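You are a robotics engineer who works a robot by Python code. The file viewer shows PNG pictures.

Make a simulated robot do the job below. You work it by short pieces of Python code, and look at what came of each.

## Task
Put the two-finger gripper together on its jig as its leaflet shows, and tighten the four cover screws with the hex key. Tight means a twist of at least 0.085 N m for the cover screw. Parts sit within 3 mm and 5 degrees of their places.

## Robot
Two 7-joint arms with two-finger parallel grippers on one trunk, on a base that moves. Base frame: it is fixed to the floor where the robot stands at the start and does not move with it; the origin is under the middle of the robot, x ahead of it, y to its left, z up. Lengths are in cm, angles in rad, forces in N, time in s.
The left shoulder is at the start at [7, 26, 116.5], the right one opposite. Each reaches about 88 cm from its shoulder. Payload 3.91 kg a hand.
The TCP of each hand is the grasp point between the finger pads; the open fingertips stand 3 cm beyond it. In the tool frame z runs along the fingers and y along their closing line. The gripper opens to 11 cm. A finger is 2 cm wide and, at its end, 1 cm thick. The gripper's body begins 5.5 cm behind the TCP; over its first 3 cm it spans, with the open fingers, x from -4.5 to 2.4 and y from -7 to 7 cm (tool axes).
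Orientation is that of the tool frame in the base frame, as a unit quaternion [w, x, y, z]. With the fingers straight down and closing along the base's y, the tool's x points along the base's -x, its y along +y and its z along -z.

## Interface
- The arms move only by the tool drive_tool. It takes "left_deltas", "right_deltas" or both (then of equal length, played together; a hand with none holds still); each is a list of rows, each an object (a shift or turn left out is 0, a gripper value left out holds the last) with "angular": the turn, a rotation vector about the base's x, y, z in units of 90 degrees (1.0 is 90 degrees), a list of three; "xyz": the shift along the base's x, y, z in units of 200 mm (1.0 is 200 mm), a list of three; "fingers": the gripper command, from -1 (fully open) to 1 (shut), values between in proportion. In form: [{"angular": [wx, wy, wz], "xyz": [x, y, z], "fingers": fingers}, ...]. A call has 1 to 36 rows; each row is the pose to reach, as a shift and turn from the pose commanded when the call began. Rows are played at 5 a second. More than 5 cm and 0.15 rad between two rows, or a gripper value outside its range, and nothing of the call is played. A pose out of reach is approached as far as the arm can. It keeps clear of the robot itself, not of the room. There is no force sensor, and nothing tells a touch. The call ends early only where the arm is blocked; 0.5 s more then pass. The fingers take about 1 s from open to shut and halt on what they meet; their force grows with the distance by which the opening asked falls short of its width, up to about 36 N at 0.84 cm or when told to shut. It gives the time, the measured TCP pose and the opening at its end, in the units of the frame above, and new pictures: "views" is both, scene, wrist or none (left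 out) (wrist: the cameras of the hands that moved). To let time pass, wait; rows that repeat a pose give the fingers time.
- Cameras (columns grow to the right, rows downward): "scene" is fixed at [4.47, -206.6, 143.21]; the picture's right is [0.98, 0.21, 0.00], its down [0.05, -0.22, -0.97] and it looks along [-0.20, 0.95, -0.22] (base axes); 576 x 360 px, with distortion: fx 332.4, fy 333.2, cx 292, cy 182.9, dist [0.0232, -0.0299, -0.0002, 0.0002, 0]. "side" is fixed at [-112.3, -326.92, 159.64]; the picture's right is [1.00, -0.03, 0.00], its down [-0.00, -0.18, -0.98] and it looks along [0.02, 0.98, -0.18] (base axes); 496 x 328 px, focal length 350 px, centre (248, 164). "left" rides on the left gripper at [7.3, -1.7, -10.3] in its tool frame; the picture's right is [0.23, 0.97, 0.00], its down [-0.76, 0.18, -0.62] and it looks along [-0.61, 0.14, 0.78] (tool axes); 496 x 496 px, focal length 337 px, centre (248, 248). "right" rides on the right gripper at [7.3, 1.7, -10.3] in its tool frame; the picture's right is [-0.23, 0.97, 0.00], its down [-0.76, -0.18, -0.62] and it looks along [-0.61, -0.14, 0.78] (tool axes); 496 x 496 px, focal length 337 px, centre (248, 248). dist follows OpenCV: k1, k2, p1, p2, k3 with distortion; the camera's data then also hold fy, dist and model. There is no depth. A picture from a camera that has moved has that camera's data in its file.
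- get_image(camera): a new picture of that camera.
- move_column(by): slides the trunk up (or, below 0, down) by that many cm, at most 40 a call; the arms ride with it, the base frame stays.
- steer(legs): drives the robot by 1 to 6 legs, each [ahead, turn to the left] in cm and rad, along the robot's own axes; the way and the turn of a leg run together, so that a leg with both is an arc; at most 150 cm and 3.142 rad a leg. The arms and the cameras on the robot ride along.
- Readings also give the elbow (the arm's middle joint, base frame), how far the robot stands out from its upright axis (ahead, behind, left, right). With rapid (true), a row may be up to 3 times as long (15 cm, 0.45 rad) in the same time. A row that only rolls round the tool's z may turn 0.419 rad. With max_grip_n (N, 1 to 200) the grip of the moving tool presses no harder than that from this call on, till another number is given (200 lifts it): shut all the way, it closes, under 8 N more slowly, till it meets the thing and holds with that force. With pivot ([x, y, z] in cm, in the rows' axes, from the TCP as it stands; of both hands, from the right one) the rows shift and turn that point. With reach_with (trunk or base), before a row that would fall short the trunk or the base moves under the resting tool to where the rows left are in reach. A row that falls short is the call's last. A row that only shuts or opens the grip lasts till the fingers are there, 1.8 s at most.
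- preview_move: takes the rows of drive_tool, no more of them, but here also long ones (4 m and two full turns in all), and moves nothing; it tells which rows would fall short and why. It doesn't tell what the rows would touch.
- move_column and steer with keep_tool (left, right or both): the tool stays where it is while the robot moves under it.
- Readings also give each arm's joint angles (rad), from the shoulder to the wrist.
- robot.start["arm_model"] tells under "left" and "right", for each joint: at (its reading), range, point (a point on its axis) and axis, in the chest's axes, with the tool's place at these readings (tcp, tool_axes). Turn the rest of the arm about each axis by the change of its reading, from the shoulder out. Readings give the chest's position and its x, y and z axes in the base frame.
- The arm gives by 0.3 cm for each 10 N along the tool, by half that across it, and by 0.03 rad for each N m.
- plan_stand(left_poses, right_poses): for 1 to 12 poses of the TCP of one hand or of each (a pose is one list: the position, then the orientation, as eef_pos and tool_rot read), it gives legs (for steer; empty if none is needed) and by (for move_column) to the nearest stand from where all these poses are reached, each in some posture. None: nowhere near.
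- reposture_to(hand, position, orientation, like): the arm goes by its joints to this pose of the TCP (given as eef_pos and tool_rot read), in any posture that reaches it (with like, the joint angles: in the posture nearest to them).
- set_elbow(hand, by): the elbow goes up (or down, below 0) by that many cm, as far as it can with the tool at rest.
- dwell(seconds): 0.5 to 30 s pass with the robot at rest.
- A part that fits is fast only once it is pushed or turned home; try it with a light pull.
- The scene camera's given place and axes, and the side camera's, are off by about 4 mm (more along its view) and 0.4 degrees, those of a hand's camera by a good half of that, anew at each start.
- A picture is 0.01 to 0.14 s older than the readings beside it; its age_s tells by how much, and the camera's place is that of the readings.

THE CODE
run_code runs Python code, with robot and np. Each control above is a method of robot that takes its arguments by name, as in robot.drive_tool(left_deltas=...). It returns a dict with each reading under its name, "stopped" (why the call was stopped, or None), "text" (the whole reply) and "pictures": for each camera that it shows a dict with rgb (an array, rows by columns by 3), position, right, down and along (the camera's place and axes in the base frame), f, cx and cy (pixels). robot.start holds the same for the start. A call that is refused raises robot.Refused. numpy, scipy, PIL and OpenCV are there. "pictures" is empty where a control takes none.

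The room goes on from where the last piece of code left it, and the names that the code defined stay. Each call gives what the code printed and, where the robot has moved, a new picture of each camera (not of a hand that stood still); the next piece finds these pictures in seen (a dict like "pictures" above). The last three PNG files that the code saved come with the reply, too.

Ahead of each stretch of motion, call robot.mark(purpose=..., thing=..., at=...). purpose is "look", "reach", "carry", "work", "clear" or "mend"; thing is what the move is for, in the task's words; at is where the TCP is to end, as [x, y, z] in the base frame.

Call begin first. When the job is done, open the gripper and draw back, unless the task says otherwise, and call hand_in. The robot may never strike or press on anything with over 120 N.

Request:
begin()

```text
The code runs in /workdir/runs/start0.
t: 0.0
left_eef_pos: [41.24, 45.39, 103.74]
left_tool_rot: [-0.001, 0.0, 1.0, 0.0]
left_gripper_width: 11.0
left_joint angles: [-0.454, 2.213, 0.433, 2.073, -1.18, 0.438, 2.447]
left_elbow: [19.88, 55.72, 136.66]
right_eef_pos: [31.35, 4.59, 108.11]
right_tool_rot: [0.0, 0.0, 1.0, 0.0]
right_gripper_width: 10.99
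right_joint angles: [2.066, -0.122, -1.363, 2.03, -1.459, 0.497, -2.482]
right_elbow: [39.33, -18.32, 134.9]
trunk travel left (down, up): [-67.5, 26.5]
robot x, y, heading: [0.11, -0.35, -0.001]
stands out: [47.8, 28.4, 64.0, 32.3]
chest position: [-0.05, 0.11, 116.5]
chest axes: [[1.0, 0.0, -0.0001], [0.0, 1.0, -0.0002], [0.0001, 0.0002, 1.0]]
at 0 s; pictures: scene, right, left, side
```

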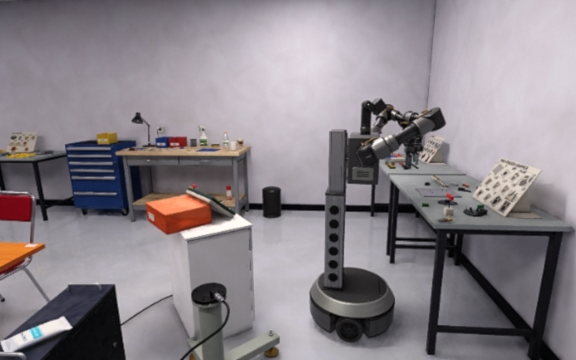

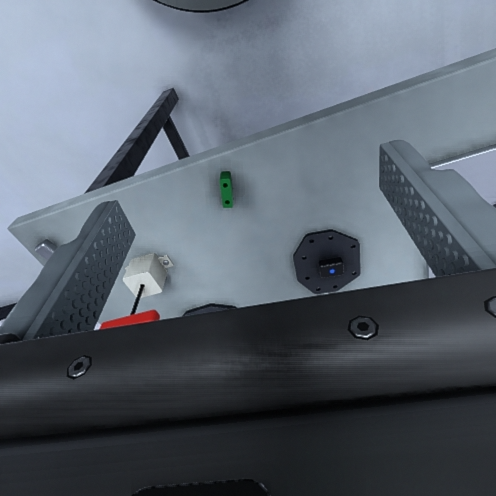

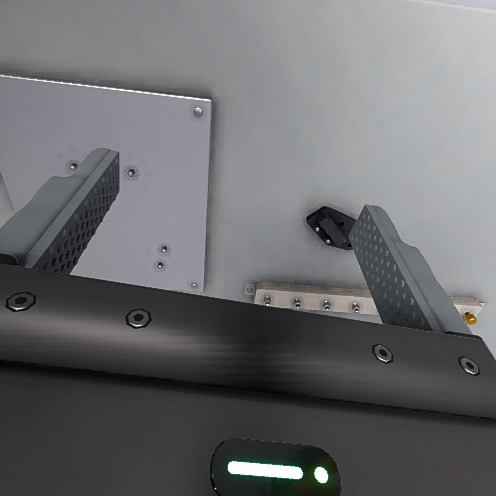

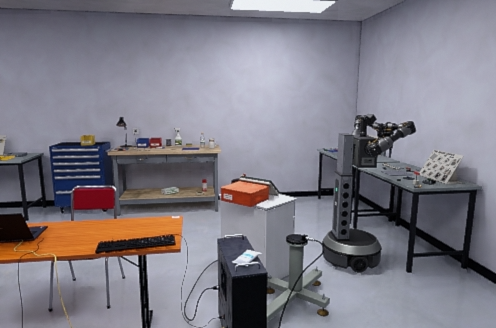

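```python
import json, cv2
from PIL import Image
print(robot.start.keys())
for k,v in robot.start.items():
    if k not in('pictures',): print(k, v)
for k,p in robot.start['pictures'].items():
    print(k,{a:(b if a!='rgb' else b.shape) for a,b in p.items()})
im=robot.start['pictures']['scene']['rgb']
Image.fromarray(im[120:260,370:576]).resize((1236,840),Image.BICUBIC).save('a.png')
im=robot.start['pictures']['side']['rgb']
Image.fromarray(im[110:210,340:496]).resize((1248,800),Image.BICUBIC).save('b.png')
print([x for x in dir(robot) if not x.startswith('_')])
```

```text
dict_keys(['stopped', 'text', 't', 'left_eef_pos', 'left_tool_rot', 'left_gripper_width', 'left_joint angles', 'left_elbow', 'right_eef_pos', 'right_tool_rot', 'right_gripper_width', 'right_joint angles', 'right_elbow', 'trunk travel left (down, up)', 'robot x, y, heading', 'stands out', 'chest position', 'chest axes', 'pictures', 'arm_model'])
stopped None
text t: 0.0
left_eef_pos: [41.24, 45.39, 103.74]
left_tool_rot: [-0.001, 0.0, 1.0, 0.0]
left_gripper_width: 11.0
left_joint angles: [-0.454, 2.213, 0.433, 2.073, -1.18, 0.438, 2.447]
left_elbow: [19.88, 55.72, 136.66]
right_eef_pos: [31.35, 4.59, 108.11]
right_tool_rot: [0.0, 0.0, 1.0, 0.0]
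right_gripper_width: 10.99
right_joint angles: [2.066, -0.122, -1.363, 2.03, -1.459, 0.497, -2.482]
right_elbow: [39.33, -18.32, 134.9]
trunk travel left (down, up): [-67.5, 26.5]
robot x, y, heading: [0.11, -0.35, -0.001]
stands out: [47.8, 28.4, 64.0, 32.3]
chest position: [-0.05, 0.11, 116.5]
chest axes: [[1.0, 0.0, -0.0001], [0.0, 1.0, -0.0002], [0.0001, 0.0002, 1.0]]
t 0.0
left_eef_pos [41.24, 45.39, 103.74]
left_tool_rot [-0.001, 0.0, 1.0, 0.0]
left_gripper_width 11.0
left_joint angles [-0.454, 2.213, 0.433, 2.073, -1.18, 0.438, 2.447]
left_elbow [19.88, 55.72, 136.66]
right_eef_pos [31.35, 4.59, 108.11]
right_tool_rot [0.0, 0.0, 1.0, 0.0]
right_gripper_width 10.99
right_joint angles [2.066, -0.122, -1.363, 2.03, -1.459, 0.497, -2.482]
right_elbow [39.33, -18.32, 134.9]
trunk travel left (down, up) [-67.5, 26.5]
robot x, y, heading [0.11, -0.35, -0.001]
stands out [47.8, 28.4, 64.0, 32.3]
chest position [-0.05, 0.11, 116.5]
chest axes [[1.0, 0.0, -0.0001], [0.0, 1.0, -0.0002], [0.0001, 0.0002, 1.0]]
arm_model {'left': {'at': [-0.45413, 2.21325, 0.43284, 2.07397, -1.18054, 0.43895, 2.44643], 'range': [[-1.15192, 2.96706], [-0.40143, 2.56563], [-2.56563, 2.56563], [0.03491, 2.51327], [-1.46608, 1.46608], [-2.00713, 2.00713], [-3.00197, 3.00197]], 'point': [[6.98, 18.75, 0.01], [6.98, 25.99, 0.01], [9.97, 35.07, 6.13], [19.92, 55.5, 20.1], [38.71, 43.23, 13.43], [41.24, 45.34, 6.41], [41.24, 45.35, 0.91]], 'axis': [[0.0, -1.0, -0.0002], [0.8987, 0.0001, -0.4386], [-0.2628, -0.8004, -0.5387], [0.0581, 0.5442, -0.837], [-0.6946, -0.5801, -0.4254], [-0.641, 0.7676, 0.0001], [-0.0004, -0.0004, 1.0]], 'slides': [False, False, False, False, False, False, False], 'tcp': [41.25, 45.35, -12.59], 'tool_axes': [[-1.0, -0.0006, -0.0004], [-0.0006, 1.0, 0.0004], [0.0004, 0.0004, -1.0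]]}, 'right': {'at': [2.0656, -0.12182, -1.3638, 2.02929, -1.45997, 0.49812, -2.48116], 'range': [[-1.15192, 2.96706], [-0.40143, 2.56563], [-2.56563, 2.56563], [0.03491, 2.51327], [-1.46608, 1.46608], [-2.00713, 2.00713], [-3.00197, 3.00197]], 'point': [[6.98, -18.81, 0.0], [6.98, -26.04, 0.0], [16.9, -24.66, 5.35], [39.41, -18.44, 18.23], [28.38, 2.2, 17.46], [31.3, 4.48, 10.65], [31.3, 4.48, 5.15]], 'axis': [[0.0, -1.0, -0.0002], [0.475, 0.0002, -0.88], [0.8734, 0.1214, 0.4715], [-0.4429, -0.2042, 0.873], [0.6937, 0.5388, 0.478], [-0.6135, 0.7897, 0.0002], [0.0001, 0.0003, -1.0]], 'slides': [False, False, False, False, False, False, False], 'tcp': [31.3, 4.48, -8.35], 'tool_axes': [[-1.0, 0.0, -0.0001], [0.0, 1.0, 0.0003], [0.0001, 0.0003, -1.0]]}}
scene {'position': array([   4.47, -206.6 ,  143.21]), 'right': array([0.978 , 0.2086, 0.    ]), 'down': array([ 0.0468, -0.2195, -0.9745]), 'along': array([-0.2033,  0.953 , -0.2244]), 'f': 332.4, 'cx': 292.0, 'cy': 182.9, 'fy': 333.2, 'dist': array([ 0.0232, -0.0299, -0.0002,  0.0002,  0.    ]), 'model': 'radial', 'age_s': 0.099, 'rgb': (360, 576, 3)}
right {'position': array([ 24.07,   6.25, 118.49]), 'right': array([2.275e-01, 9.737e-01, 7.000e-04]), 'down': array([ 0.7609, -0.1782,  0.6239]), 'along': array([ 0.6077, -0.1414, -0.7815]), 'f': 337.2, 'cx': 248.0, 'cy': 248.0, 'age_s': 0.015, 'rgb': (496, 496, 3)}
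left {'position': array([ 34.12,  43.56, 114.14]), 'right': array([-2.267e-01,  9.740e-01, -1.000e-04]), 'down': array([0.7605, 0.177 , 0.6246]), 'along': array([ 0.6084,  0.1415, -0.7809]), 'f': 337.2, 'cx': 248.0, 'cy': 248.0, 'age_s': 0.037, 'rgb': (496, 496, 3)}
side {'position': array([-112.3 , -326.92,  159.64]), 'right': array([ 0.9997, -0.0253,  0.    ]), 'down': array([-0.0046, -0.1828, -0.9831]), 'along': array([ 0.0248,  0.9828, -0.1829]), 'f': 350.1, 'cx': 248.0, 'cy': 164.0, 'age_s': 0.113, 'rgb': (328, 496, 3)}
['Refused', 'start']
at 0 s; pictures: a.png, b.png
```

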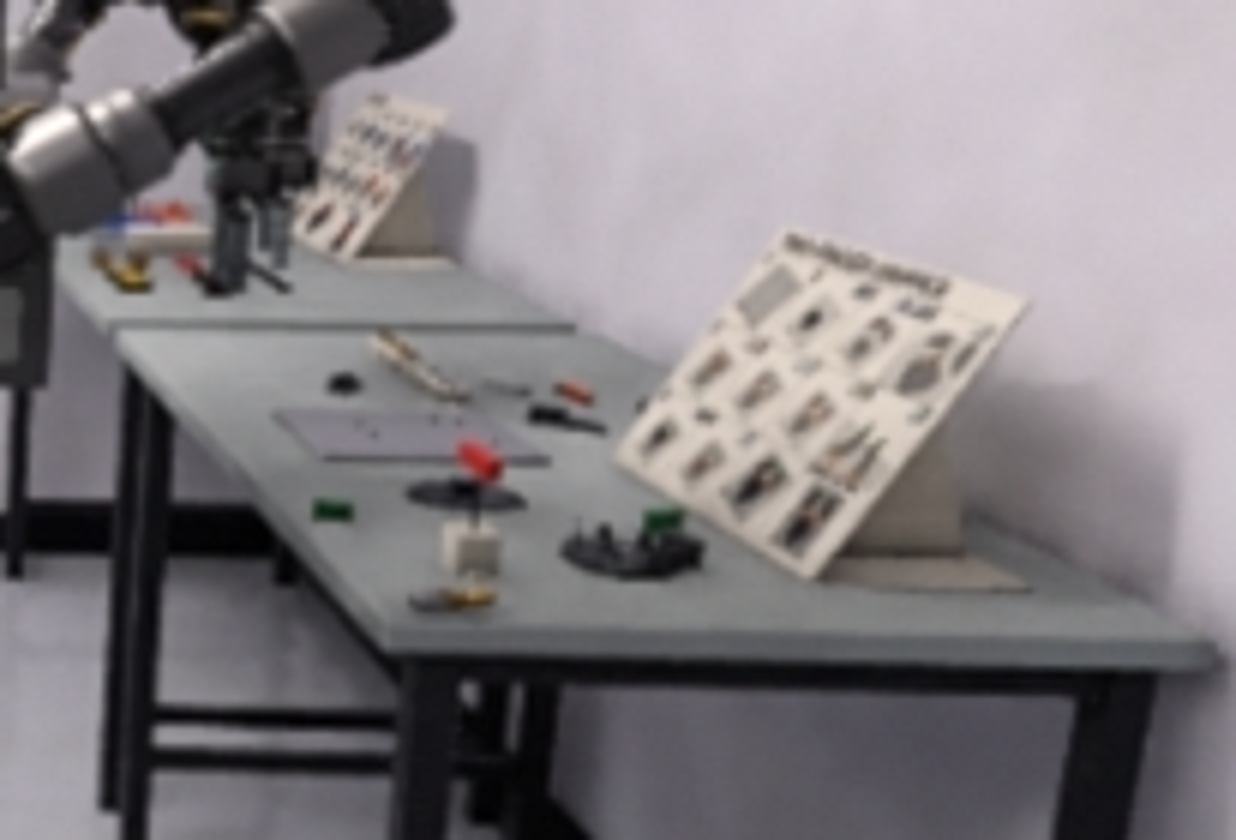

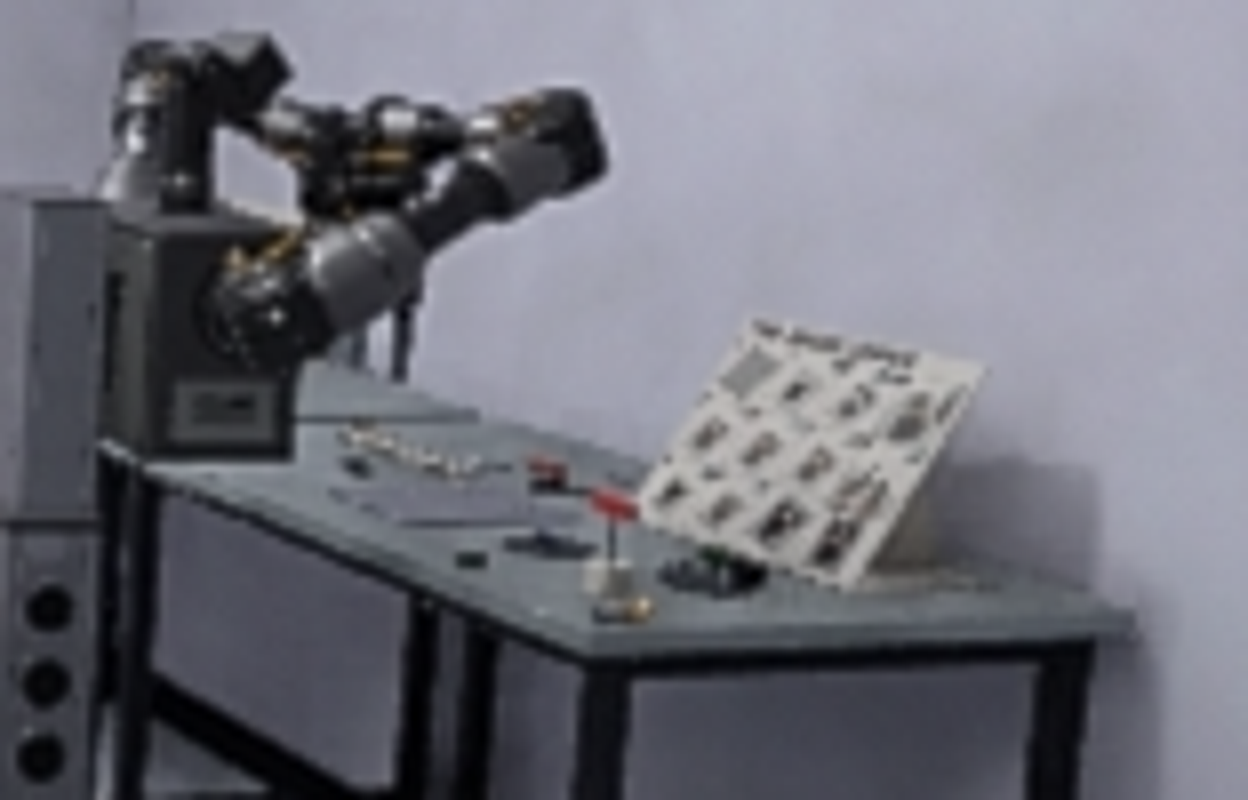

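```python
lib = r'''
import numpy as np, cv2, pickle
from PIL import Image, ImageDraw
from scipy.spatial.transform import Rotation as Rot, Slerp
def ray(p,u,v):
    if 'dist' in p and p.get('dist') is not None:
        K=np.array([[p['f'],0,p['cx']],[0,p.get('fy',p['f']),p['cy']],[0,0,1.]])
        x,y=cv2.undistortPoints(np.array([[[u,v]]],float),K,np.array(p['dist'],float))[0,0]
    else:
        x=(u-p['cx'])/p['f']; y=(v-p['cy'])/p['f']
    d=np.array(p['right'])*x+np.array(p['down'])*y+np.array(p['along'])
    return np.array(p['position'],float), d/np.linalg.norm(d)
def onz(p,u,v,z):
    o,d=ray(p,u,v); return o+d*(z-o[2])/d[2]
def proj(p,P):
    P=np.asarray(P,float); q=P-np.array(p['position'])
    x=q@np.array(p['right']); y=q@np.array(p['down']); z=q@np.array(p['along'])
    x=x/z;y=y/z
    if p.get('dist') is not None:
        k1,k2,p1,p2,k3=p['dist']; r2=x*x+y*y; s=1+k1*r2+k2*r2*r2+k3*r2**3
        x,y=x*s+2*p1*x*y+p2*(r2+2*x*x), y*s+p1*(r2+2*y*y)+2*p2*x*y
    return np.stack([p['cx']+p['f']*x, p['cy']+p.get('fy',p['f'])*y],-1)
def tri(obs):
    A=np.zeros((3,3));b=np.zeros(3);R=[]
    for p,u,v in obs:
        o,d=ray(p,u,v);M=np.eye(3)-np.outer(d,d);A+=M;b+=M@o;R.append((o,M))
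    P=np.linalg.solve(A,b)
    return P,[float(np.linalg.norm(M@(P-o))) for o,M in R]
def q2R(q): return Rot.from_quat([q[1],q[2],q[3],q[0]])
def R2q(R):
    q=R.as_quat(); return [q[3],q[0],q[1],q[2]]
def zoom(p,box,s,name,grid=0,gamma=1.0):
    rgb=p['rgb'] if isinstance(p,dict) else p
    x0,y0,x1,y1=box
    a=rgb[y0:y1,x0:x1]
    if gamma!=1: a=(255*(a/255.)**gamma).astype(np.uint8)
    im=Image.fromarray(a).resize(((x1-x0)*s,(y1-y0)*s),Image.BICUBIC)
    if grid:
        d=ImageDraw.Draw(im)
        for x in range(-(-x0//grid)*grid,x1,grid):
            X=(x-x0+.5)*s; d.line([(X,0),(X,8)],fill=(255,255,0)); d.text((X+2,8),str(x),fill=(255,255,0))
        for y in range(-(-y0//grid)*grid,y1,grid):
            Y=(y-y0+.5)*s; d.line([(0,Y),(8,Y)],fill=(255,255,0)); d.text((10,Y-5),str(y),fill=(255,255,0))
    im.save(name); return im
'''
open('lib.py','w').write(lib); exec(lib)
np.set_printoptions(precision=2,suppress=True,linewidth=150)
S=robot.start['pictures']
sc=lambda X,Y:(370+X/6-.5,120+Y/6-.5)
sd=lambda X,Y:(340+X/8-.5,110+Y/8-.5)
print('green',tri([(S['right'],226,190),(S['scene'],*sc(333,510)),(S['side'],*sd(471,560))]))
print('cube',tri([(S['right'],145,283),(S['scene'],*sc(472,528)),(S['side'],*sd(610,567))]))
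print('palm',tri([(S['right'],326,262),(S['scene'],*sc(466,495))]))
print('tablecorner',tri([(S['right'],15,222),(S['scene'],*sc(390,645))]))
print('small',tri([(S['left'],332,228),(S['scene'],*sc(344,383))]))
for n,a,b in [('TL',(785,228),(755,315)),('TR',(1030,297),(990,364)),('BL',(612,458),(632,517)),('BR',(812,578),(850,590))]:
    print(n,tri([(S['scene'],*sc(*a)),(S['side'],*sd(*b))]))
```

```text
green (array([42.12, -0.31, 84.02]), [0.23380527215233435, 1.3387127743156506, 1.246460631157942])
cube (array([ 51.86, -14.02,  86.57]), [0.2943706965055885, 1.6080185093024695, 1.4159818712719234])
palm (array([56.79,  9.79, 84.16]), [0.9363587625761332, 0.9363587625761309])
tablecorner (array([ 42.35, -29.89,  81.35]), [0.6733442514848255, 0.6733442514848424])
small (array([52.67, 56.75, 85.54]), [0.7042648346958826, 0.7042648346958892])
TL (array([ 92.27,  32.89, 109.18]), [1.2333192691256472, 1.2333192691256476])
TR (array([ 98.95,  -5.65, 108.83]), [1.279475989764487, 1.2794759897644963])
BL (array([78.62, 34.06, 82.05]), [1.4291208945473812, 1.4291208945473528])
BR (array([85.8 , -3.79, 80.95]), [1.2013954006859373, 1.2013954006859586])
at 0 s; pictures: none, as the robot has not moved
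```

```python
lib2 = r'''
R0=q2R([0,0,1,0])
CAM={'left':np.array([7.3,-1.7,-10.3]),'right':np.array([7.3,1.7,-10.3])}
def Rz(d): return Rot.from_euler('z',d,degrees=True)
def Ry(d): return Rot.from_euler('y',d,degrees=True)
def Rx(d): return Rot.from_euler('x',d,degrees=True)
def fw(w): return float(np.clip(1-2*w/11.0,-1,1))
def plan(hand,wps,step=4.0,astep=0.13,start=None):
    """wps: list of dicts p,R,w,(step),(hold). returns list of (p,R,f)"""
    p,R,f=start if start is not None else CMD[hand]
    out=[]
    for w in wps:
        p1=np.array(w.get('p',p),float); R1=w.get('R',R); f1=fw(w['w']) if 'w' in w else f
        rv=(R1*R.inv()).as_rotvec()
        if 'rv' in w: rv=np.array(w['rv']); R1=Rot.from_rotvec(rv)*R
        n=max(1,int(np.ceil(np.linalg.norm(p1-p)/w.get('step',step)-1e-6)),int(np.ceil(np.linalg.norm(rv)/w.get('astep',astep)-1e-6)),w.get('n',1))
        for i in range(1,n+1):
            t=i/n
            out.append((p+(p1-p)*t,Rot.from_rotvec(rv*t)*R,f1 if w.get('fnow',True) else f+(f1-f)*t))
        for i in range(w.get('hold',0)): out.append((p1,R1,f1))
        p,R,f=p1,R1,f1
    return out
def rows(hand,seq,start=None):
    p0,Rr,_=start if start is not None else CMD[hand]
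    return [{'xyz':[float(x) for x in (p-p0)/20.],'angular':[float(x) for x in (R*Rr.inv()).as_rotvec()/(np.pi/2)],'fingers':float(f)} for p,R,f in seq]
def pose(r,h): return np.array(r[h+'_eef_pos']),q2R(r[h+'_tool_rot'])
def report(r,hands):
    for h in hands:
        p,R=pose(r,h); pc,Rc,f=CMD[h]
        print(h,'t',r['t'],'pos',p,'err',p-pc,'rerr(deg)',np.degrees((R*Rc.inv()).as_rotvec()),'w',r[h+'_gripper_width'],'q',r[h+'_joint angles'],'stopped',r['stopped'])
def play(left=None,right=None,views='none',quiet=False,**kw):
    global LAST
    seqs={h:list(s) for h,s in (('left',left),('right',right)) if s}
    n=max(len(s) for s in seqs.values())
    for h,s in seqs.items(): s+= [s[-1]]*(n-len(s))
    i=0
    while i<n:
        m=min(36,n-i)
        a={h+'_deltas':rows(h,s[i:i+m]) for h,s in seqs.items()}
        v=views if i+m>=n else 'none'
        if v!='none': a['views']=v
        r=robot.drive_tool(**a,**kw); LAST=r
        for h,s in seqs.items(): CMD[h]=s[i+m-1]
        i+=m
        if r['stopped']:
            print('STOPPED',r['text']); break
    if not quiet: report(r,seqs.keys())
    return r
def preview(left=None,right=None):
    a={h+'_deltas':rows(h,s) for h,s in (('left',left),('right',right)) if s}
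    r=robot.preview_move(**a); print(r['text']); return r
PIC={}
def snap(cam,name):
    r=robot.get_image(camera=cam); p=r['pictures'][cam]; PIC[name]=p; pickle.dump(p,open(name+'.pkl','wb')); return p
'''
open('lib2.py','w').write(lib2); exec(lib2)
CMD={h:(np.array(robot.start[h+'_eef_pos']),R0,-1.0) for h in('left','right')}
PIC['r0']=S['right'];PIC['l0']=S['left']
Rl=Rz(10)*Ry(-38)*Rz(13)*R0
pl=np.array([58,9,114])-Rl.apply(CAM['right'])
Rm=Rz(3)*Ry(-14)*Rz(5)*R0
pm=np.array([48,2,113.])
print(pl)
s=plan('right',[dict(p=pm,R=Rm),dict(p=pl,R=Rl)])
preview(right=s)
```

```text
[ 70.06  11.11 110.5 ]
right hand would fall short: row 8, 9, 10, 11, 12 (row 8: the arm would meet the robot's body; short by 2.8 cm and 0.052 rad; another posture of the arm reaches the last pose; with reach_with the robot looks for a place from which the rows are in reach)
at 0 s; pictures: scene, side
```

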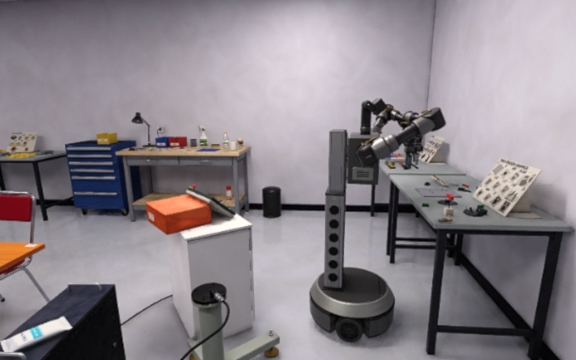

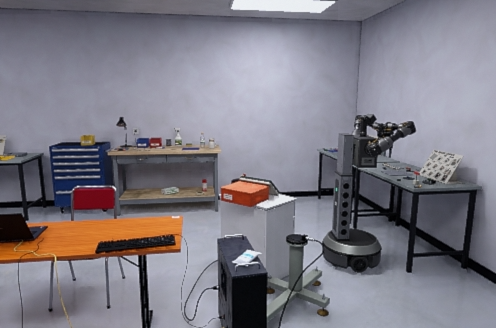

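```python
lib3=r'''
AM=robot.start['arm_model']
def fk(h,q,full=False):
    m=AM[h]; R=np.eye(3); t=np.zeros(3); pts=[];axs=[]
    for i in range(7):
        a=np.array(m['axis'][i]); a/=np.linalg.norm(a); c=np.array(m['point'][i])
        pts.append(R@c+t); axs.append(R@a)
        Ri=Rot.from_rotvec(a*(q[i]-m['at'][i])).as_matrix()
        t=R@(c-Ri@c)+t; R=R@Ri
    p=R@np.array(m['tcp'])+t; Rt=R@np.array(m['tool_axes']).T
    return (p,Rt,np.array(pts),np.array(axs)) if full else (p,Rt)
'''
open('lib3.py','w').write(lib3); exec(lib3)
for cam,yaw in [([58,2,114],18),([57,-2,114],24),([58,9,117],10),([55,5,112],14)]:
    Rl=Rz(yaw)*Ry(-38)*Rz(13)*R0
    pl=np.array(cam)-Rl.apply(CAM['right'])
    print(cam,pl)
    s=plan('right',[dict(p=[48,-4,111],R=Rm),dict(p=pl,R=Rl)])
    preview(right=s)
```

```text
[58, 2, 114] [ 69.65   5.77 110.5 ]
right hand would fall short: row 8, 9, 10, 11 (row 8: joint 3, 7 at its end (1 is at the shoulder); short by 3.7 cm and 0.087 rad; another posture of the arm reaches the last pose; with reach_with the robot looks for a place from which the rows are in reach)
[57, -2, 114] [ 68.19   2.97 110.5 ]
right hand would fall short: row 7, 8, 9, 10, 11 (row 7: joint 3, 7 at its end (1 is at the shoulder); short by 1.2 cm and 0.035 rad; another posture of the arm reaches the last pose; with reach_with the robot looks for a place from which the rows are in reach)
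[58, 9, 117] [ 70.06  11.11 113.5 ]
right hand would fall short: row 8, 9, 10, 11, 12 (row 8: the arm would meet the robot's body; short by 0.6 cm and 0.017 rad; another posture of the arm reaches the last pose; with reach_with the robot looks for a place from which the rows are in reach)
[55, 5, 112] [ 66.89   7.95 108.5 ]
right hand would fall short: row 8, 9, 10, 11 (row 8: the arm would meet the robot's body; short by 1.2 cm and 0.035 rad; another posture of the arm reaches the last pose; with reach_with the robot looks for a place from which the rows are in reach)
at 0 s; pictures: scene, side
```

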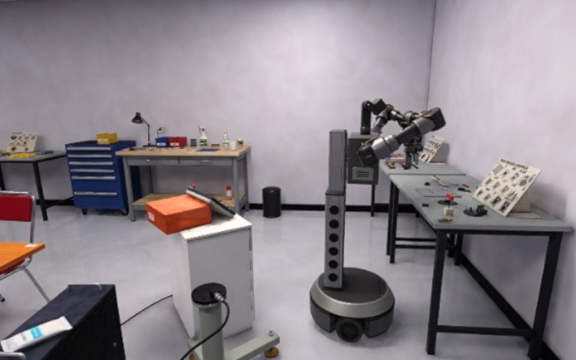

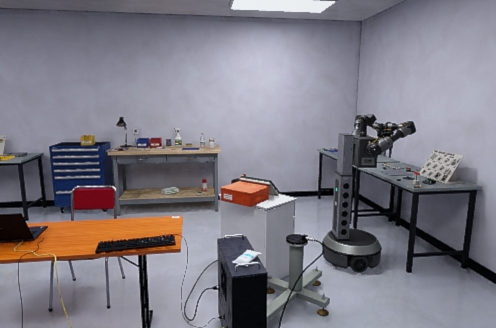

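```python
lib4=r'''
from scipy.optimize import least_squares
def chest(r=None):
    r=r or LAST
    return np.array(r['chest position']),np.array(r['chest axes']).T
def ik(h,p,R,q0,ch=None,reg=0.02,qref=None):
    c,A=ch if ch is not None else chest()
    pt=A.T@(np.array(p)-c); Rt=A.T@R.as_matrix()
    rg=np.array(AM[h]['range']); lo=rg[:,0]+0.02; hi=rg[:,1]-0.02
    q0=np.clip(q0,lo+1e-4,hi-1e-4); qr=q0 if qref is None else qref
    def f(q):
        pp,RR=fk(h,q)
        return np.r_[(pp-pt),20*Rot.from_matrix(RR@Rt.T).as_rotvec(),reg*(q-qr)]
    s=least_squares(f,q0,bounds=(lo,hi),max_nfev=60)
    e=f(s.x)
    return s.x,np.linalg.norm(e[:6])
def margin(h,q):
    rg=np.array(AM[h]['range']); return np.minimum(q-rg[:,0],rg[:,1]-q).min()
def elbow(h,q,ch=None):
    c,A=ch if ch is not None else chest()
    return A@fk(h,q,True)[2][3]+c
def ikall(h,p,R,n=20,ch=None,seed=0):
    rng=np.random.default_rng(seed); rg=np.array(AM[h]['range']); out=[]
    for i in range(n):
        q,e=ik(h,p,R,rng.uniform(rg[:,0],rg[:,1]),ch,reg=0.003)
        if e<0.2: out.append(q)
    return sorted(out,key=lambda q:elbow(h,q,ch)[2])
'''
open('lib4.py','w').write(lib4); exec(lib4)
LAST=robot.start
import time;t0=time.time()
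for nm,p,R in [('down',[50,-5,95],R0),('down180',[50,-5,95],Rz(180)*R0),('look',[70,6,110.5],Rz(18)*Ry(-38)*Rz(13)*R0)]:
    print(nm)
    for q in ikall('right',p,R,16): print(q,elbow('right',q),round(margin('right',q),2))
print(time.time()-t0)
```

```text
down
[ 2.12  0.   -2.26  1.76 -0.81  0.42 -2.98] [ 40.3  -23.55 134.47] 0.02
[ 2.12  0.   -2.26  1.76 -0.81  0.42 -2.98] [ 40.3  -23.55 134.47] 0.02
down180
[ 1.78  0.13 -1.7   1.67 -1.45  0.19 -0.03] [ 44.13 -27.85 123.85] 0.02
[ 1.78  0.13 -1.7   1.67 -1.45  0.19 -0.03] [ 44.13 -27.85 123.85] 0.02
[ 1.78  0.13 -1.7   1.67 -1.45  0.19 -0.03] [ 44.13 -27.85 123.85] 0.02
[ 1.78  0.13 -1.7   1.67 -1.45  0.19 -0.03] [ 44.13 -27.85 123.85] 0.02
look
[ 1.73 -0.13 -1.16  0.87 -1.41 -0.54  1.9 ] [ 43.44 -18.17 123.45] 0.05
[ 1.81 -0.11 -1.38  0.92 -1.33 -0.34  2.01] [ 43.02 -18.66 125.81] 0.14
[ 1.86 -0.11 -1.52  0.96 -1.27 -0.23  2.08] [ 42.63 -18.79 127.29] 0.2
[ 1.97 -0.11 -1.79  1.03 -1.11 -0.03  2.24] [ 41.48 -18.6  130.46] 0.29
3.635004758834839
at 0 s; pictures: none, as the robot has not moved
```

```python
lib5=r'''
_AX={h:np.array([np.array(a)/np.linalg.norm(a) for a in AM[h]['axis']]) for h in AM}
_PT={h:np.array(AM[h]['point']) for h in AM}
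_K={h:[np.array([[0,-a[2],a[1]],[a[2],0,-a[0]],[-a[1],a[0],0]]) for a in _AX[h]] for h in AM}
_K2={h:[k@k for k in _K[h]] for h in AM}
_TA={h:Rot.from_matrix(np.array(AM[h]['tool_axes']).T).as_matrix() for h in AM}
def fk(h,q,full=False):
    m=AM[h]; R=np.eye(3); t=np.zeros(3); pts=np.zeros((7,3));axs=np.zeros((7,3))
    for i in range(7):
        c=_PT[h][i]; pts[i]=R@c+t; axs[i]=R@_AX[h][i]; d=q[i]-m['at'][i]
        Ri=np.eye(3)+np.sin(d)*_K[h][i]+(1-np.cos(d))*_K2[h][i]
        t=R@(c-Ri@c)+t; R=R@Ri
    p=R@np.array(m['tcp'])+t; Rt=R@_TA[h]
    return (p,Rt,pts,axs) if full else (p,Rt)
def ik(h,p,R,q0,ch=None,it=40,center=0.0,**k):
    c,A=ch if ch is not None else chest()
    pt=A.T@(np.array(p)-c); Rt=A.T@R.as_matrix()
    rg=np.array(AM[h]['range']); lo=rg[:,0]+0.02; hi=rg[:,1]-0.02
    q=np.clip(q0,lo,hi)
    for i in range(it):
        pp,RR,pts,axs=fk(h,q,True)
        e=np.r_[pt-pp,25*cv2.Rodrigues(Rt@RR.T)[0][:,0]]
        if np.linalg.norm(e)<0.01 and not center: break
        J=np.r_[np.cross(axs,pp-pts).T,25*axs.T]
        W=np.ones(7)
        for _ in range(3):
            Jw=J*W; Ji=Jw.T@np.linalg.inv(Jw@Jw.T+0.5*np.eye(6)); dq=Ji@e
            if center:
                g=1/(q-lo+0.05)**2-1/(hi-q+0.05)**2; g=np.clip(g*center,-.3,.3)*W; dq=dq+g-Ji@(Jw@g)
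            bad=((q<=lo+1e-9)&(dq<0))|((q>=hi-1e-9)&(dq>0))
            if not bad.any(): break
            W[bad]=0
        dq*=min(1,0.4/max(1e-9,np.abs(dq).max()))
        q=np.clip(q+dq,lo,hi)
    pp,RR=fk(h,q)
    return q,np.linalg.norm(np.r_[pt-pp,25*cv2.Rodrigues(Rt@RR.T)[0][:,0]])
def ikall(h,p,R,n=40,ch=None,seed=0):
    rng=np.random.default_rng(seed); rg=np.array(AM[h]['range']); out=[]
    for i in range(n):
        q,e=ik(h,p,R,rng.uniform(rg[:,0],rg[:,1]),ch)
        if e<0.2:
            q,e=ik(h,p,R,q,ch,it=40,center=0.01); q,e=ik(h,p,R,q,ch)
            if e<0.2 and all(np.abs(q-o).max()>0.3 for o in out): out.append(q)
    return sorted(out,key=lambda q:elbow(h,q,ch)[2])
'''
open('lib5.py','w').write(lib5); exec(lib5)
t0=time.time()
for dz in (0,12,24):
  ch=(np.array([0,0,116.5+dz]),np.eye(3))
  for nm,p,R in [('down',[50,-10,88],R0),('down90',[50,-10,88],Rz(90)*R0),('look',[70,6,110.5],Rz(18)*Ry(-38)*Rz(13)*R0)]:
    print(dz,nm)
    for q in ikall('right',p,R,40,ch): print('  ',q,elbow('right',q,ch),round(margin('right',q),2))
print(time.time()-t0)
```

```text
0 down
   [ 2.07 -0.   -2.51  1.82 -0.57  0.29 -2.98] [ 41.44 -24.04 132.32] 0.02
0 down90
   [ 1.85  0.18 -2.09  1.78 -1.06  0.17  1.57] [ 43.67 -30.23 125.32] 0.41
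0 look
   [ 1.16 -0.38 -0.43  1.22  0.4  -1.76 -0.31] [ 39.84 -10.75 105.18] 0.02
   [ 2.   -0.12 -1.85  1.05 -1.07  0.01  2.28] [ 41.2  -18.49 131.12] 0.28
12 down
   [ 1.44  0.21 -1.87  1.57 -1.24 -0.13  2.92] [ 44.13 -31.19 122.54] 0.08
12 down90
   [ 1.55  0.17 -2.07  1.6  -1.06 -0.04  1.43] [ 44.7  -29.74 126.11] 0.4
12 look
   [ 0.92 -0.33 -0.43  1.27  0.03 -1.57 -0.01] [ 36.88 -12.59 109.34] 0.07
   [ 1.68 -0.07 -1.65  1.08 -1.09 -0.35  2.13] [ 44.3  -20.25 132.47] 0.33
24 down
   [ 0.3  -0.11 -0.33  1.4  -0.03 -1.72  0.38] [ 20.87 -20.83 105.54] 0.29
   [ 0.34 -0.09 -0.51  1.36  0.57 -1.72 -0.06] [ 21.9  -20.95 105.96] 0.29
   [ 1.15  0.17 -1.8   1.23 -1.15 -0.29  2.62] [ 41.21 -29.38 124.4 ] 0.32
24 down90
   [ 0.33 -0.09 -0.49  1.37  0.52 -1.72 -1.59] [ 21.74 -20.99 105.88] 0.29
   [ 0.31 -0.14 -0.18  1.37 -0.52 -1.72 -0.83] [ 21.44 -20.19 105.88] 0.26
   [ 1.23  0.14 -1.98  1.26 -1.04 -0.19  1.14] [ 42.26 -28.51 126.69] 0.42
24 look
   [ 0.86 -0.18 -0.59  1.13 -0.47 -1.28  0.59] [ 36.73 -17.41 118.54] 0.22
   [ 1.43 -0.07 -1.62  1.01 -0.92 -0.52  1.93] [ 44.12 -20.4  134.97] 0.33
6.041757822036743
at 0 s; pictures: none, as the robot has not moved
```

```python
t0=time.time()
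for dz in (-8,4,14,25):
  ch=(np.array([0,0,116.5+dz]),np.eye(3))
  for fam,q0,Ry_ in [('down',np.array([0.34,-0.0,-0.3,1.36,0.,-1.6,0]),R0),('up',np.array([1.5,0.4,-1.9,1.6,-1.0,0.2,0]),Rz(180)*R0)]:
    print('dz',dz,fam)
    for y in (15,0,-15,-30,-45,-60):
        line=''
        for x in (25,32,40,48,56,62,68):
            c=''
            for z in (86,100):
                q,e=ik('right',[x,y,z],Ry_,q0,ch,it=25,center=0.01); q,e=ik('right',[x,y,z],Ry_,q,ch,it=10)
                ok=e<0.2 and ((q[5]<-0.9)==(fam=='down'))
                c+= ('%d'%min(9,int(margin('right',q)*10))) if ok else '.'
            line+=c+' '
        print('   y',y,'\t',line)
print(time.time()-t0)
```

```text
dz -8 down
   y 15 	 .. .. .. .. .. .. .. 
   y 0 	 .. .. .. .. .. .. 00 
   y -15 	 .. .. .. .. .. .. .. 
   y -30 	 .. .. .. .. .. .. .. 
   y -45 	 .. .. .. .. .. .. .0 
   y -60 	 .. .. .. .. .. .. .. 
dz -8 up
   y 15 	 .0 .0 .0 .. .. .. .. 
   y 0 	 11 23 34 33 22 10 .. 
   y -15 	 .. .0 22 43 33 32 2. 
   y -30 	 .. .. 12 32 32 32 2. 
   y -45 	 .. 0. 10 20 20 20 0. 
   y -60 	 3. .. 0. 1. 1. .. .. 
dz 4 down
   y 15 	 .. .. .. .. .. .. .. 
   y 0 	 .. .. .. .. .. 0. 00 
   y -15 	 .. .. .. .. .. .. 1. 
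   y -30 	 .. .. .. .. .. .. 1. 
   y -45 	 .. .. .. .. .. 0. 2. 
   y -60 	 .. .. .. .. 0. 20 .. 
dz 4 up
   y 15 	 .. .. .. .. .. .. .. 
   y 0 	 11 22 33 33 22 11 .. 
   y -15 	 .. 1. 32 44 33 33 22 
   y -30 	 .. 0. 31 33 33 32 32 
   y -45 	 0. 20 21 31 32 32 0. 
   y -60 	 33 1. 2. 20 31 .. .. 
dz 14 down
   y 15 	 0. 0. .. .. .. .. .. 
   y 0 	 .. .. .. 0. 1. 00 .0 
   y -15 	 .. .. .. .. 1. 2. 20 
   y -30 	 0. .. .. .. 0. 2. 40 
   y -45 	 .. .. .. 0. 1. 3. 31 
   y -60 	 .. .. 0. 1. 3. .1 .. 
dz 14 up
   y 15 	 .. .. .. .. .. .. .. 
   y 0 	 11 22 33 33 22 01 .. 
   y -15 	 1. 30 33 44 43 43 .2 
   y -30 	 1. 2. 42 43 43 43 03 
   y -45 	 2. 41 42 42 43 43 .0 
   y -60 	 63 50 41 42 42 .. .. 
dz 25 down
   y 15 	 1. 0. .. .. .. .. .. 
   y 0 	 2. 2. 2. 1. 11 .0 .. 
   y -15 	 3. 2. 2. 3. 30 21 .2 
   y -30 	 3. 3. 2. 3. 4. 41 .3 
   y -45 	 2. 2. 3. 3. 50 32 .4 
   y -60 	 3. 3. 4. 50 .2 .4 .. 
dz 25 up
   y 15 	 .. .. .. .. .. .. .. 
   y 0 	 21 32 33 23 02 .0 .. 
   y -15 	 30 42 43 44 44 03 .0 
   y -30 	 40 51 53 54 54 34 .2 
   y -45 	 62 63 63 64 54 .4 .. 
   y -60 	 65 74 64 54 .4 .. .. 
8.346258163452148
at 0 s; pictures: none, as the robot has not moved
```

```python
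import io,contextlib
def preview(left=None,right=None):
    a={h+'_deltas':rows(h,s) for h,s in (('left',left),('right',right)) if s}
    r=robot.preview_move(**a); print(r['text']); return r
Rm=Rz(-1)*Ry(-14)*Rz(-8)*R0
for cam,yaw in [([58,16,114],-3),([58,21,114],-12)]:
    Rl=Rz(yaw)*Ry(-38)*Rz(-13)*R0
    pl=np.array(cam)-Rl.apply(CAM['left'])
    print(cam,pl)
    s=plan('left',[dict(p=[50,36,112],R=Rm),dict(p=pl,R=Rl)])
    preview(left=s)
```

```text
[58, 16, 114] [ 70.23  15.37 110.5 ]
left hand would fall short: row 9, 10, 11, 12 (row 9: joint 2, 5 at its end (1 is at the shoulder); short by 1.3 cm and 0.017 rad; another posture of the arm reaches the last pose; with reach_with the robot looks for a place from which the rows are in reach)
[58, 21, 114] [ 69.98  18.47 110.5 ]
left hand would fall short: row 10, 11 (row 10: joint 1, 2 at its end (1 is at the shoulder); short by 3.0 cm and 0.052 rad; another posture of the arm reaches the last pose; with reach_with the robot looks for a place from which the rows are in reach)
at 0 s; pictures: scene, side
```

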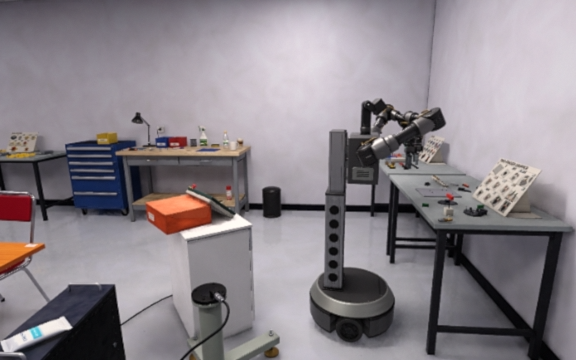

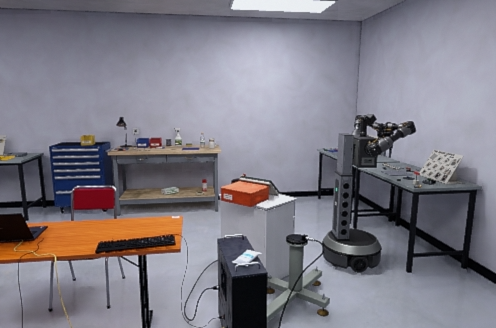

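```python
def ortho(p,z,xr,yr,res=0.1):
    # image: up=+x, left=+y
    xs=np.arange(xr[1],xr[0],-res); ys=np.arange(yr[1],yr[0],-res)
    Y,X=np.meshgrid(ys,xs); P=np.stack([X,Y,np.full_like(X,z)],-1)
    uv=proj(p,P).astype(np.float32)
    back=((P-p['position'])@p['along'])<1; uv[back]=-10
    return cv2.remap(p['rgb'],uv[...,0],uv[...,1],cv2.INTER_CUBIC)
def gridsave(img,xr,yr,res,name,g=10,gamma=1):
    if gamma!=1: img=(255*(img/255.)**gamma).astype(np.uint8)
    im=Image.fromarray(img); d=ImageDraw.Draw(im)
    for x in np.arange(np.ceil(xr[0]/g)*g,xr[1],g):
        Y=(xr[1]-x)/res; d.line([(0,Y),(12,Y)],fill=(255,255,0)); d.text((14,Y-5),'x%g'%x,fill=(255,255,0))
        for y in np.arange(np.ceil(yr[0]/g)*g,yr[1],g):
            X=(yr[1]-y)/res; d.point([(X,Y),(X+1,Y),(X-1,Y),(X,Y+1),(X,Y-1)],fill=(255,255,0))
    for y in np.arange(np.ceil(yr[0]/g)*g,yr[1],g):
        X=(yr[1]-y)/res; d.line([(X,0),(X,12)],fill=(255,255,0)); d.text((X+2,12),'y%g'%y,fill=(255,255,0))
    im.save(name)
xr=(10,115);yr=(-40,110)
a=ortho(S['right'],82.5,xr,yr,.125);b=ortho(S['left'],82.5,xr,yr,.125)
c=a.copy(); c[:,:int((110-22)/.125)]=b[:,:int((110-22)/.125)]
gridsave(c,xr,yr,.125,'a.png')
gridsave(ortho(S['scene'],82.5,xr,yr,.125),xr,yr,.125,'b.png')
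```

```text
at 0 s; pictures: a.png, b.png
```

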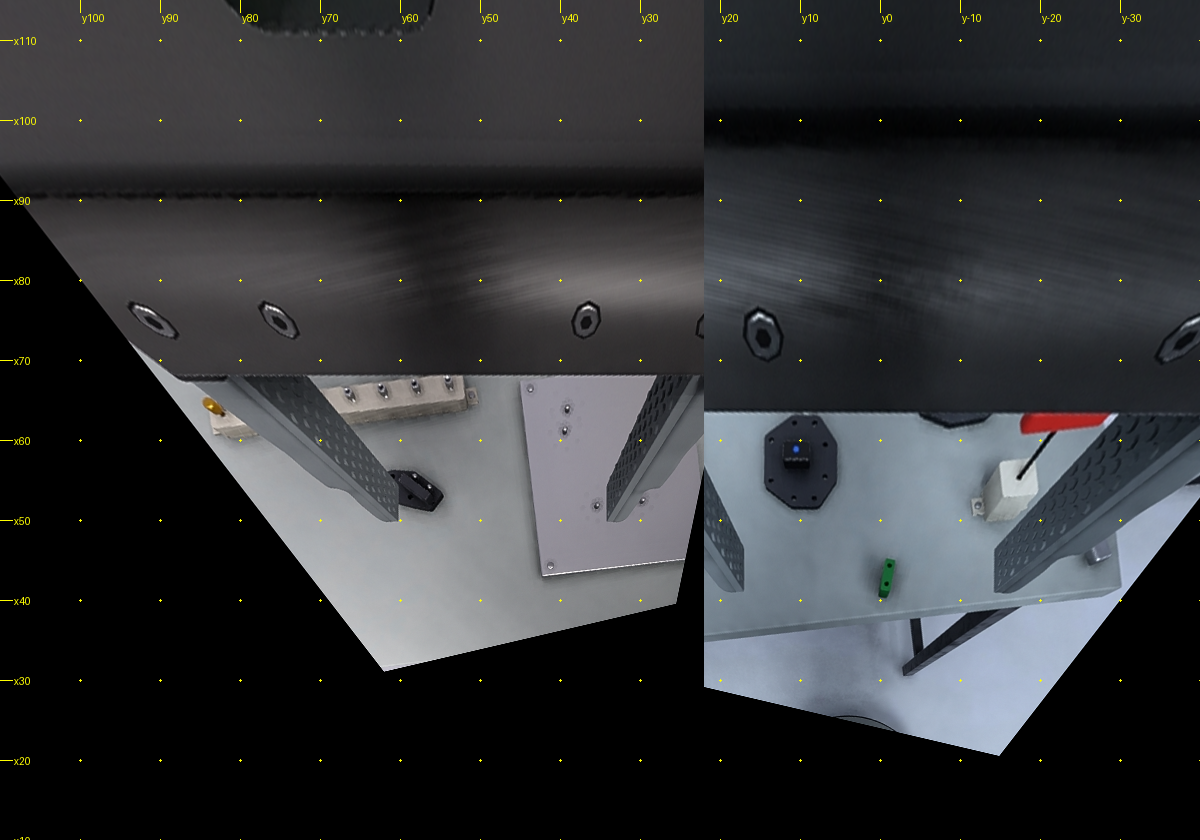

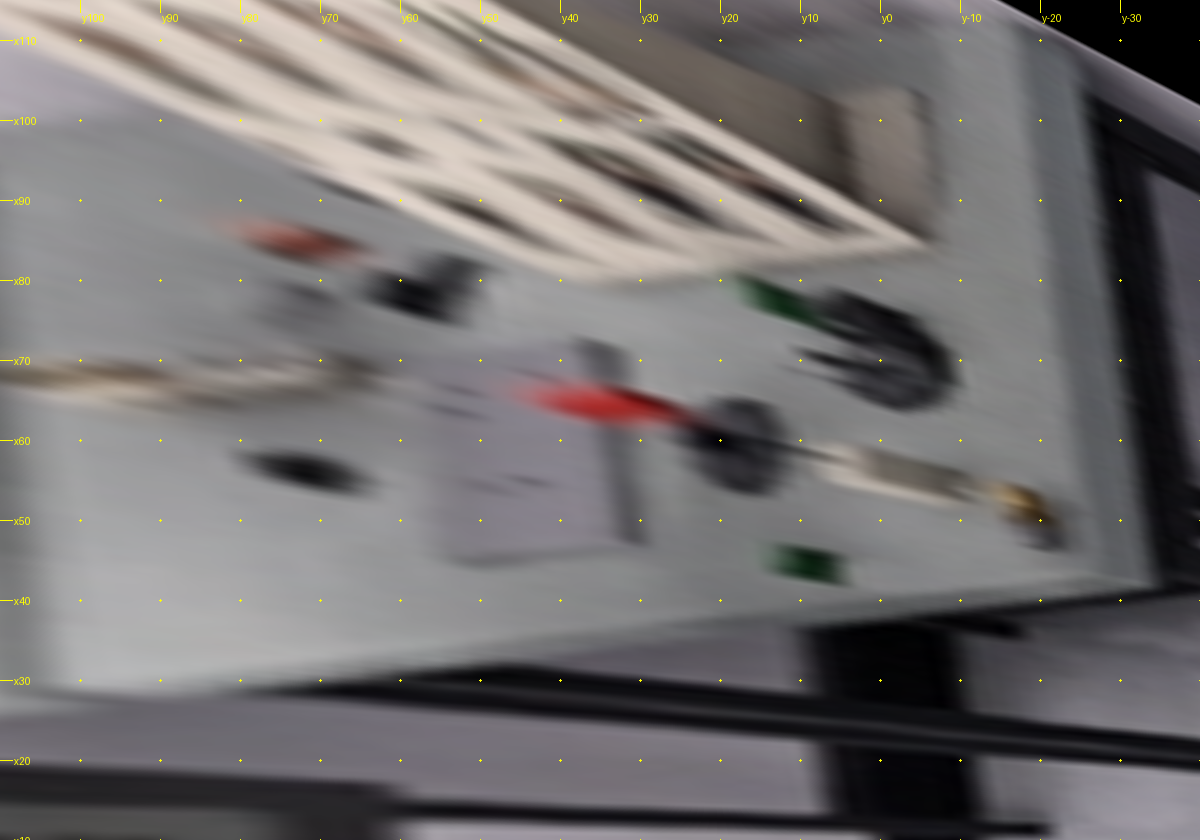

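```python
from scipy.optimize import fsolve
def sim(legs,x=0,y=0,th=0):
    for a,t in legs:
        if abs(t)<1e-6: x+=a*np.cos(th); y+=a*np.sin(th)
        else:
            r=a/t; x+=r*(np.sin(th+t)-np.sin(th)); y-=r*(np.cos(th+t)-np.cos(th)); th+=t
    return np.array([x,y,th])
hd=np.radians(6.6)
f=lambda v: sim([(6,v[0]),(v[1],0),(6,hd-v[0])])[:2]-[15.3,28.9]
v=fsolve(f,[1.2,20]); legs=[[6,float(v[0])],[float(v[1]),0],[6,float(hd-v[0])]]
print(legs,sim(legs))
robot.mark(purpose='reach',thing='the stand in front of the jig',at=[45.9,37.1,108.1])
r=robot.steer(legs=legs); LAST=r; print(r['text'])
```

```text
[[6, 1.283153576118543], [22.843337190804668, 0], [6, -1.1679618454869174]] [15.3  28.9   0.12]
t: 8.0
left_eef_pos: [51.85, 78.39, 103.81]
left_tool_rot: [0.0, -0.051, 0.999, 0.0]
left_gripper_width: 11.0
left_joint angles: [-0.456, 2.213, 0.431, 2.073, -1.18, 0.438, 2.445]
left_elbow: [29.83, 85.93, 136.54]
right_eef_pos: [46.12, 36.58, 108.05]
right_tool_rot: [0.001, -0.051, 0.999, 0.0]
right_gripper_width: 10.99
right_joint angles: [2.065, -0.12, -1.363, 2.032, -1.459, 0.497, -2.48]
right_elbow: [56.2, 14.47, 134.71]
trunk travel left (down, up): [-67.5, 26.5]
robot x, y, heading: [15.48, 28.79, 0.1]
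stands out: [47.8, 28.4, 64.0, 32.3]
chest position: [15.4, 29.02, 116.53]
chest axes: [[0.9948, 0.1018, 0.0001], [-0.1018, 0.9948, -0.0007], [-0.0001, 0.0007, 1.0]]
at 8 s; pictures: scene, right, left, side
```

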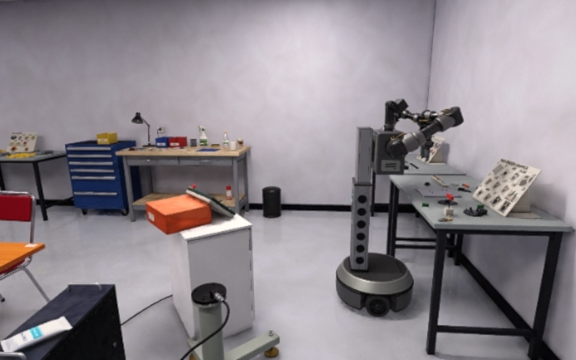

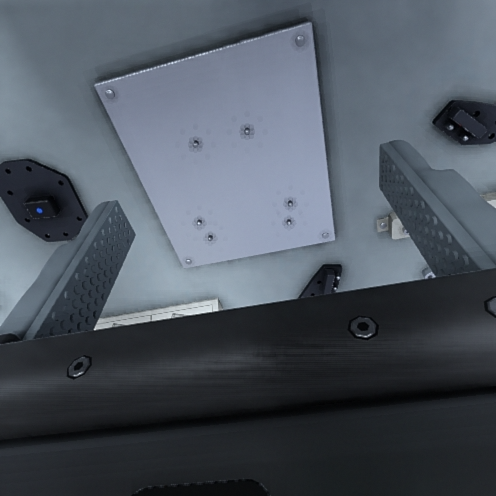

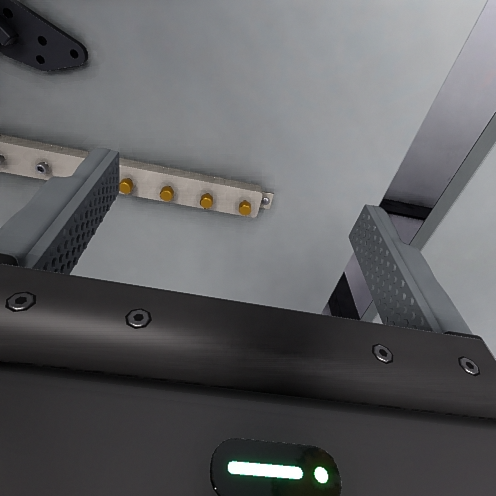

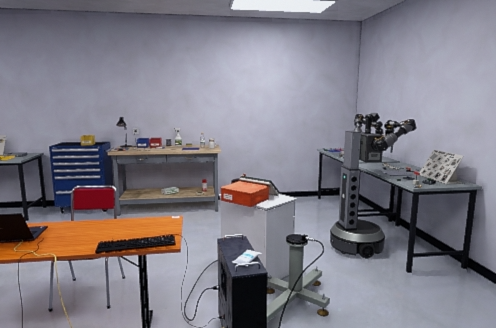

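```python
PIC['r1']=seen['right'];PIC['l1']=seen['left']
def sync(r,hands=('left','right')):
    for h in hands:
        p,R=pose(r,h); CMD[h]=(p,R,CMD[h][2])
sync(LAST)
CAX={'right':np.array([[-0.2275,0.9737,0],[-0.7609,-0.1778,-0.6240],[-0.6077,-0.142,0.7814]]),'left':np.array([[0.2275,0.9737,0],[-0.7609,0.1778,-0.6240],[-0.6077,0.142,0.7814]])}
def lookat(h,cam,tgt,roll=0,v=135,u=248):
    # tool pose so that pixel (u,v) looks at tgt; roll 0 = picture's down is world up
    a=np.array(tgt,float)-cam; a/=np.linalg.norm(a)
    up=np.array([0,0,1.]); up=up-a*(up@a); up/=np.linalg.norm(up); up=Rot.from_rotvec(a*np.radians(roll)).apply(up)
    at=CAX[h].T@np.array([(u-248)/337.2,(v-248)/337.2,1]); at/=np.linalg.norm(at)
    dt=CAX[h][1]-at*(CAX[h][1]@at); dt/=np.linalg.norm(dt)
    R=Rot.from_matrix(np.c_[a,up,np.cross(a,up)]@np.c_[at,dt,np.cross(at,dt)].T)
    return np.array(cam)-R.apply(CAM[h]),R
def track(h,seq,q=None,verbose=False):
    q=np.array(LAST[h+'_joint angles']) if q is None else q; mm=9;em=0
    for p,R,f in seq:
        q,e=ik(h,p,R,q,it=6,center=0.004); q,e=ik(h,p,R,q,it=10); mm=min(mm,margin(h,q)); em=max(em,e)
        if verbose: print(q,round(e,2))
    return q,mm,em
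for roll in (0,20,40,60,90,130,180):
    p,R=lookat('right',np.array([61,15,114.]),[89,14.5,95],roll)
    s=plan('right',[dict(p=p,R=R)])
    print(roll,p,R.apply([0,0,1]),len(s),track('right',s))
```

```text
0 [ 73.1   14.79 110.02] [ 0.58 -0.01 -0.81] 9 (array([ 2.59,  0.11, -2.55,  2.15, -0.71, -0.09, -2.98]), np.float64(0.020000000000000018), np.float64(2.7830301355733176))
20 [ 72.96  13.59 109.85] [ 0.6   0.11 -0.79] 9 (array([ 2.39,  0.51, -2.19,  2.14, -0.99, -0.15, -2.98]), np.float64(0.022511181553368065), np.float64(0.009974785605307129))
40 [ 72.6   12.55 109.35] [ 0.63  0.21 -0.75] 9 (array([ 2.28,  0.68, -2.04,  2.21, -1.03, -0.27, -2.74]), np.float64(0.2219032151432616), np.float64(0.0026472262827384836))
60 [ 72.07  11.77 108.58] [ 0.69  0.29 -0.67] 9 (array([ 2.2 ,  0.79, -1.98,  2.29, -1.  , -0.42, -2.48]), np.float64(0.14774344746115498), np.float64(0.002890782470269454))
90 [ 71.07  11.32 107.13] [ 0.78  0.33 -0.53] 13 (array([ 2.12,  0.86, -2.02,  2.41, -0.88, -0.72, -2.06]), np.float64(0.03822269233016984), np.float64(0.006941762426929279))
130 [ 69.82  12.16 105.26] [ 0.91  0.25 -0.34] 18 (array([ 2.26,  0.55, -2.55,  2.49, -0.49, -1.24, -1.29]), np.float64(0.020000000000000018), np.float64(2.14706999813235))
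180 [ 69.17  14.85 104.23] [ 0.97 -0.02 -0.24] 24 (array([ 1.35,  0.71, -1.63,  2.47, -0.03, -1.88, -1.7 ]), np.float64(0.020000000000000018), np.float64(4.149890501271142))
at 8 s; pictures: none, as the robot has not moved
```

```python
p,R=lookat('right',np.array([61,15,114.]),[89,14.5,95],28)
Rm=Slerp([0,1],Rot.concatenate([CMD['right'][1],R]))(0.45)
s1=plan('right',[dict(p=[58,20,111],R=Rm)])
s2=plan('right',[dict(p=p,R=R)],start=s1[-1])
r=robot.preview_move(right_deltas=rows('right',s1+s2)); print(r['text'])
if 'short' not in r['text']:
    robot.mark(purpose='look',thing='leaflet',at=[float(x) for x in p])
    play(right=s1); snap('right','r2'); play(right=s2); snap('right','r3')
    zoom(PIC['r2'],(0,0,496,340),2,'a.png'); zoom(PIC['r3'],(0,0,496,340),3,'b.png')
```

```text
every row is in reach
right t 9.6 pos [ 58.05  19.9  111.04] err [ 0.05 -0.1   0.04] rerr(deg) [0.22 0.03 0.23] w 10.99 q [2.34, 0.419, -1.728, 2.33, -1.23, 0.312, -2.63] stopped None
right t 11.3 pos [ 72.89  13.08 109.88] err [ 0.05 -0.07  0.2 ] rerr(deg) [-0.05  0.25 -0.1 ] w 10.99 q [2.239, 0.628, -1.944, 2.161, -1.168, -0.199, -2.901] stopped None
at 11 s; pictures: scene, right, side, a.png, b.png
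```

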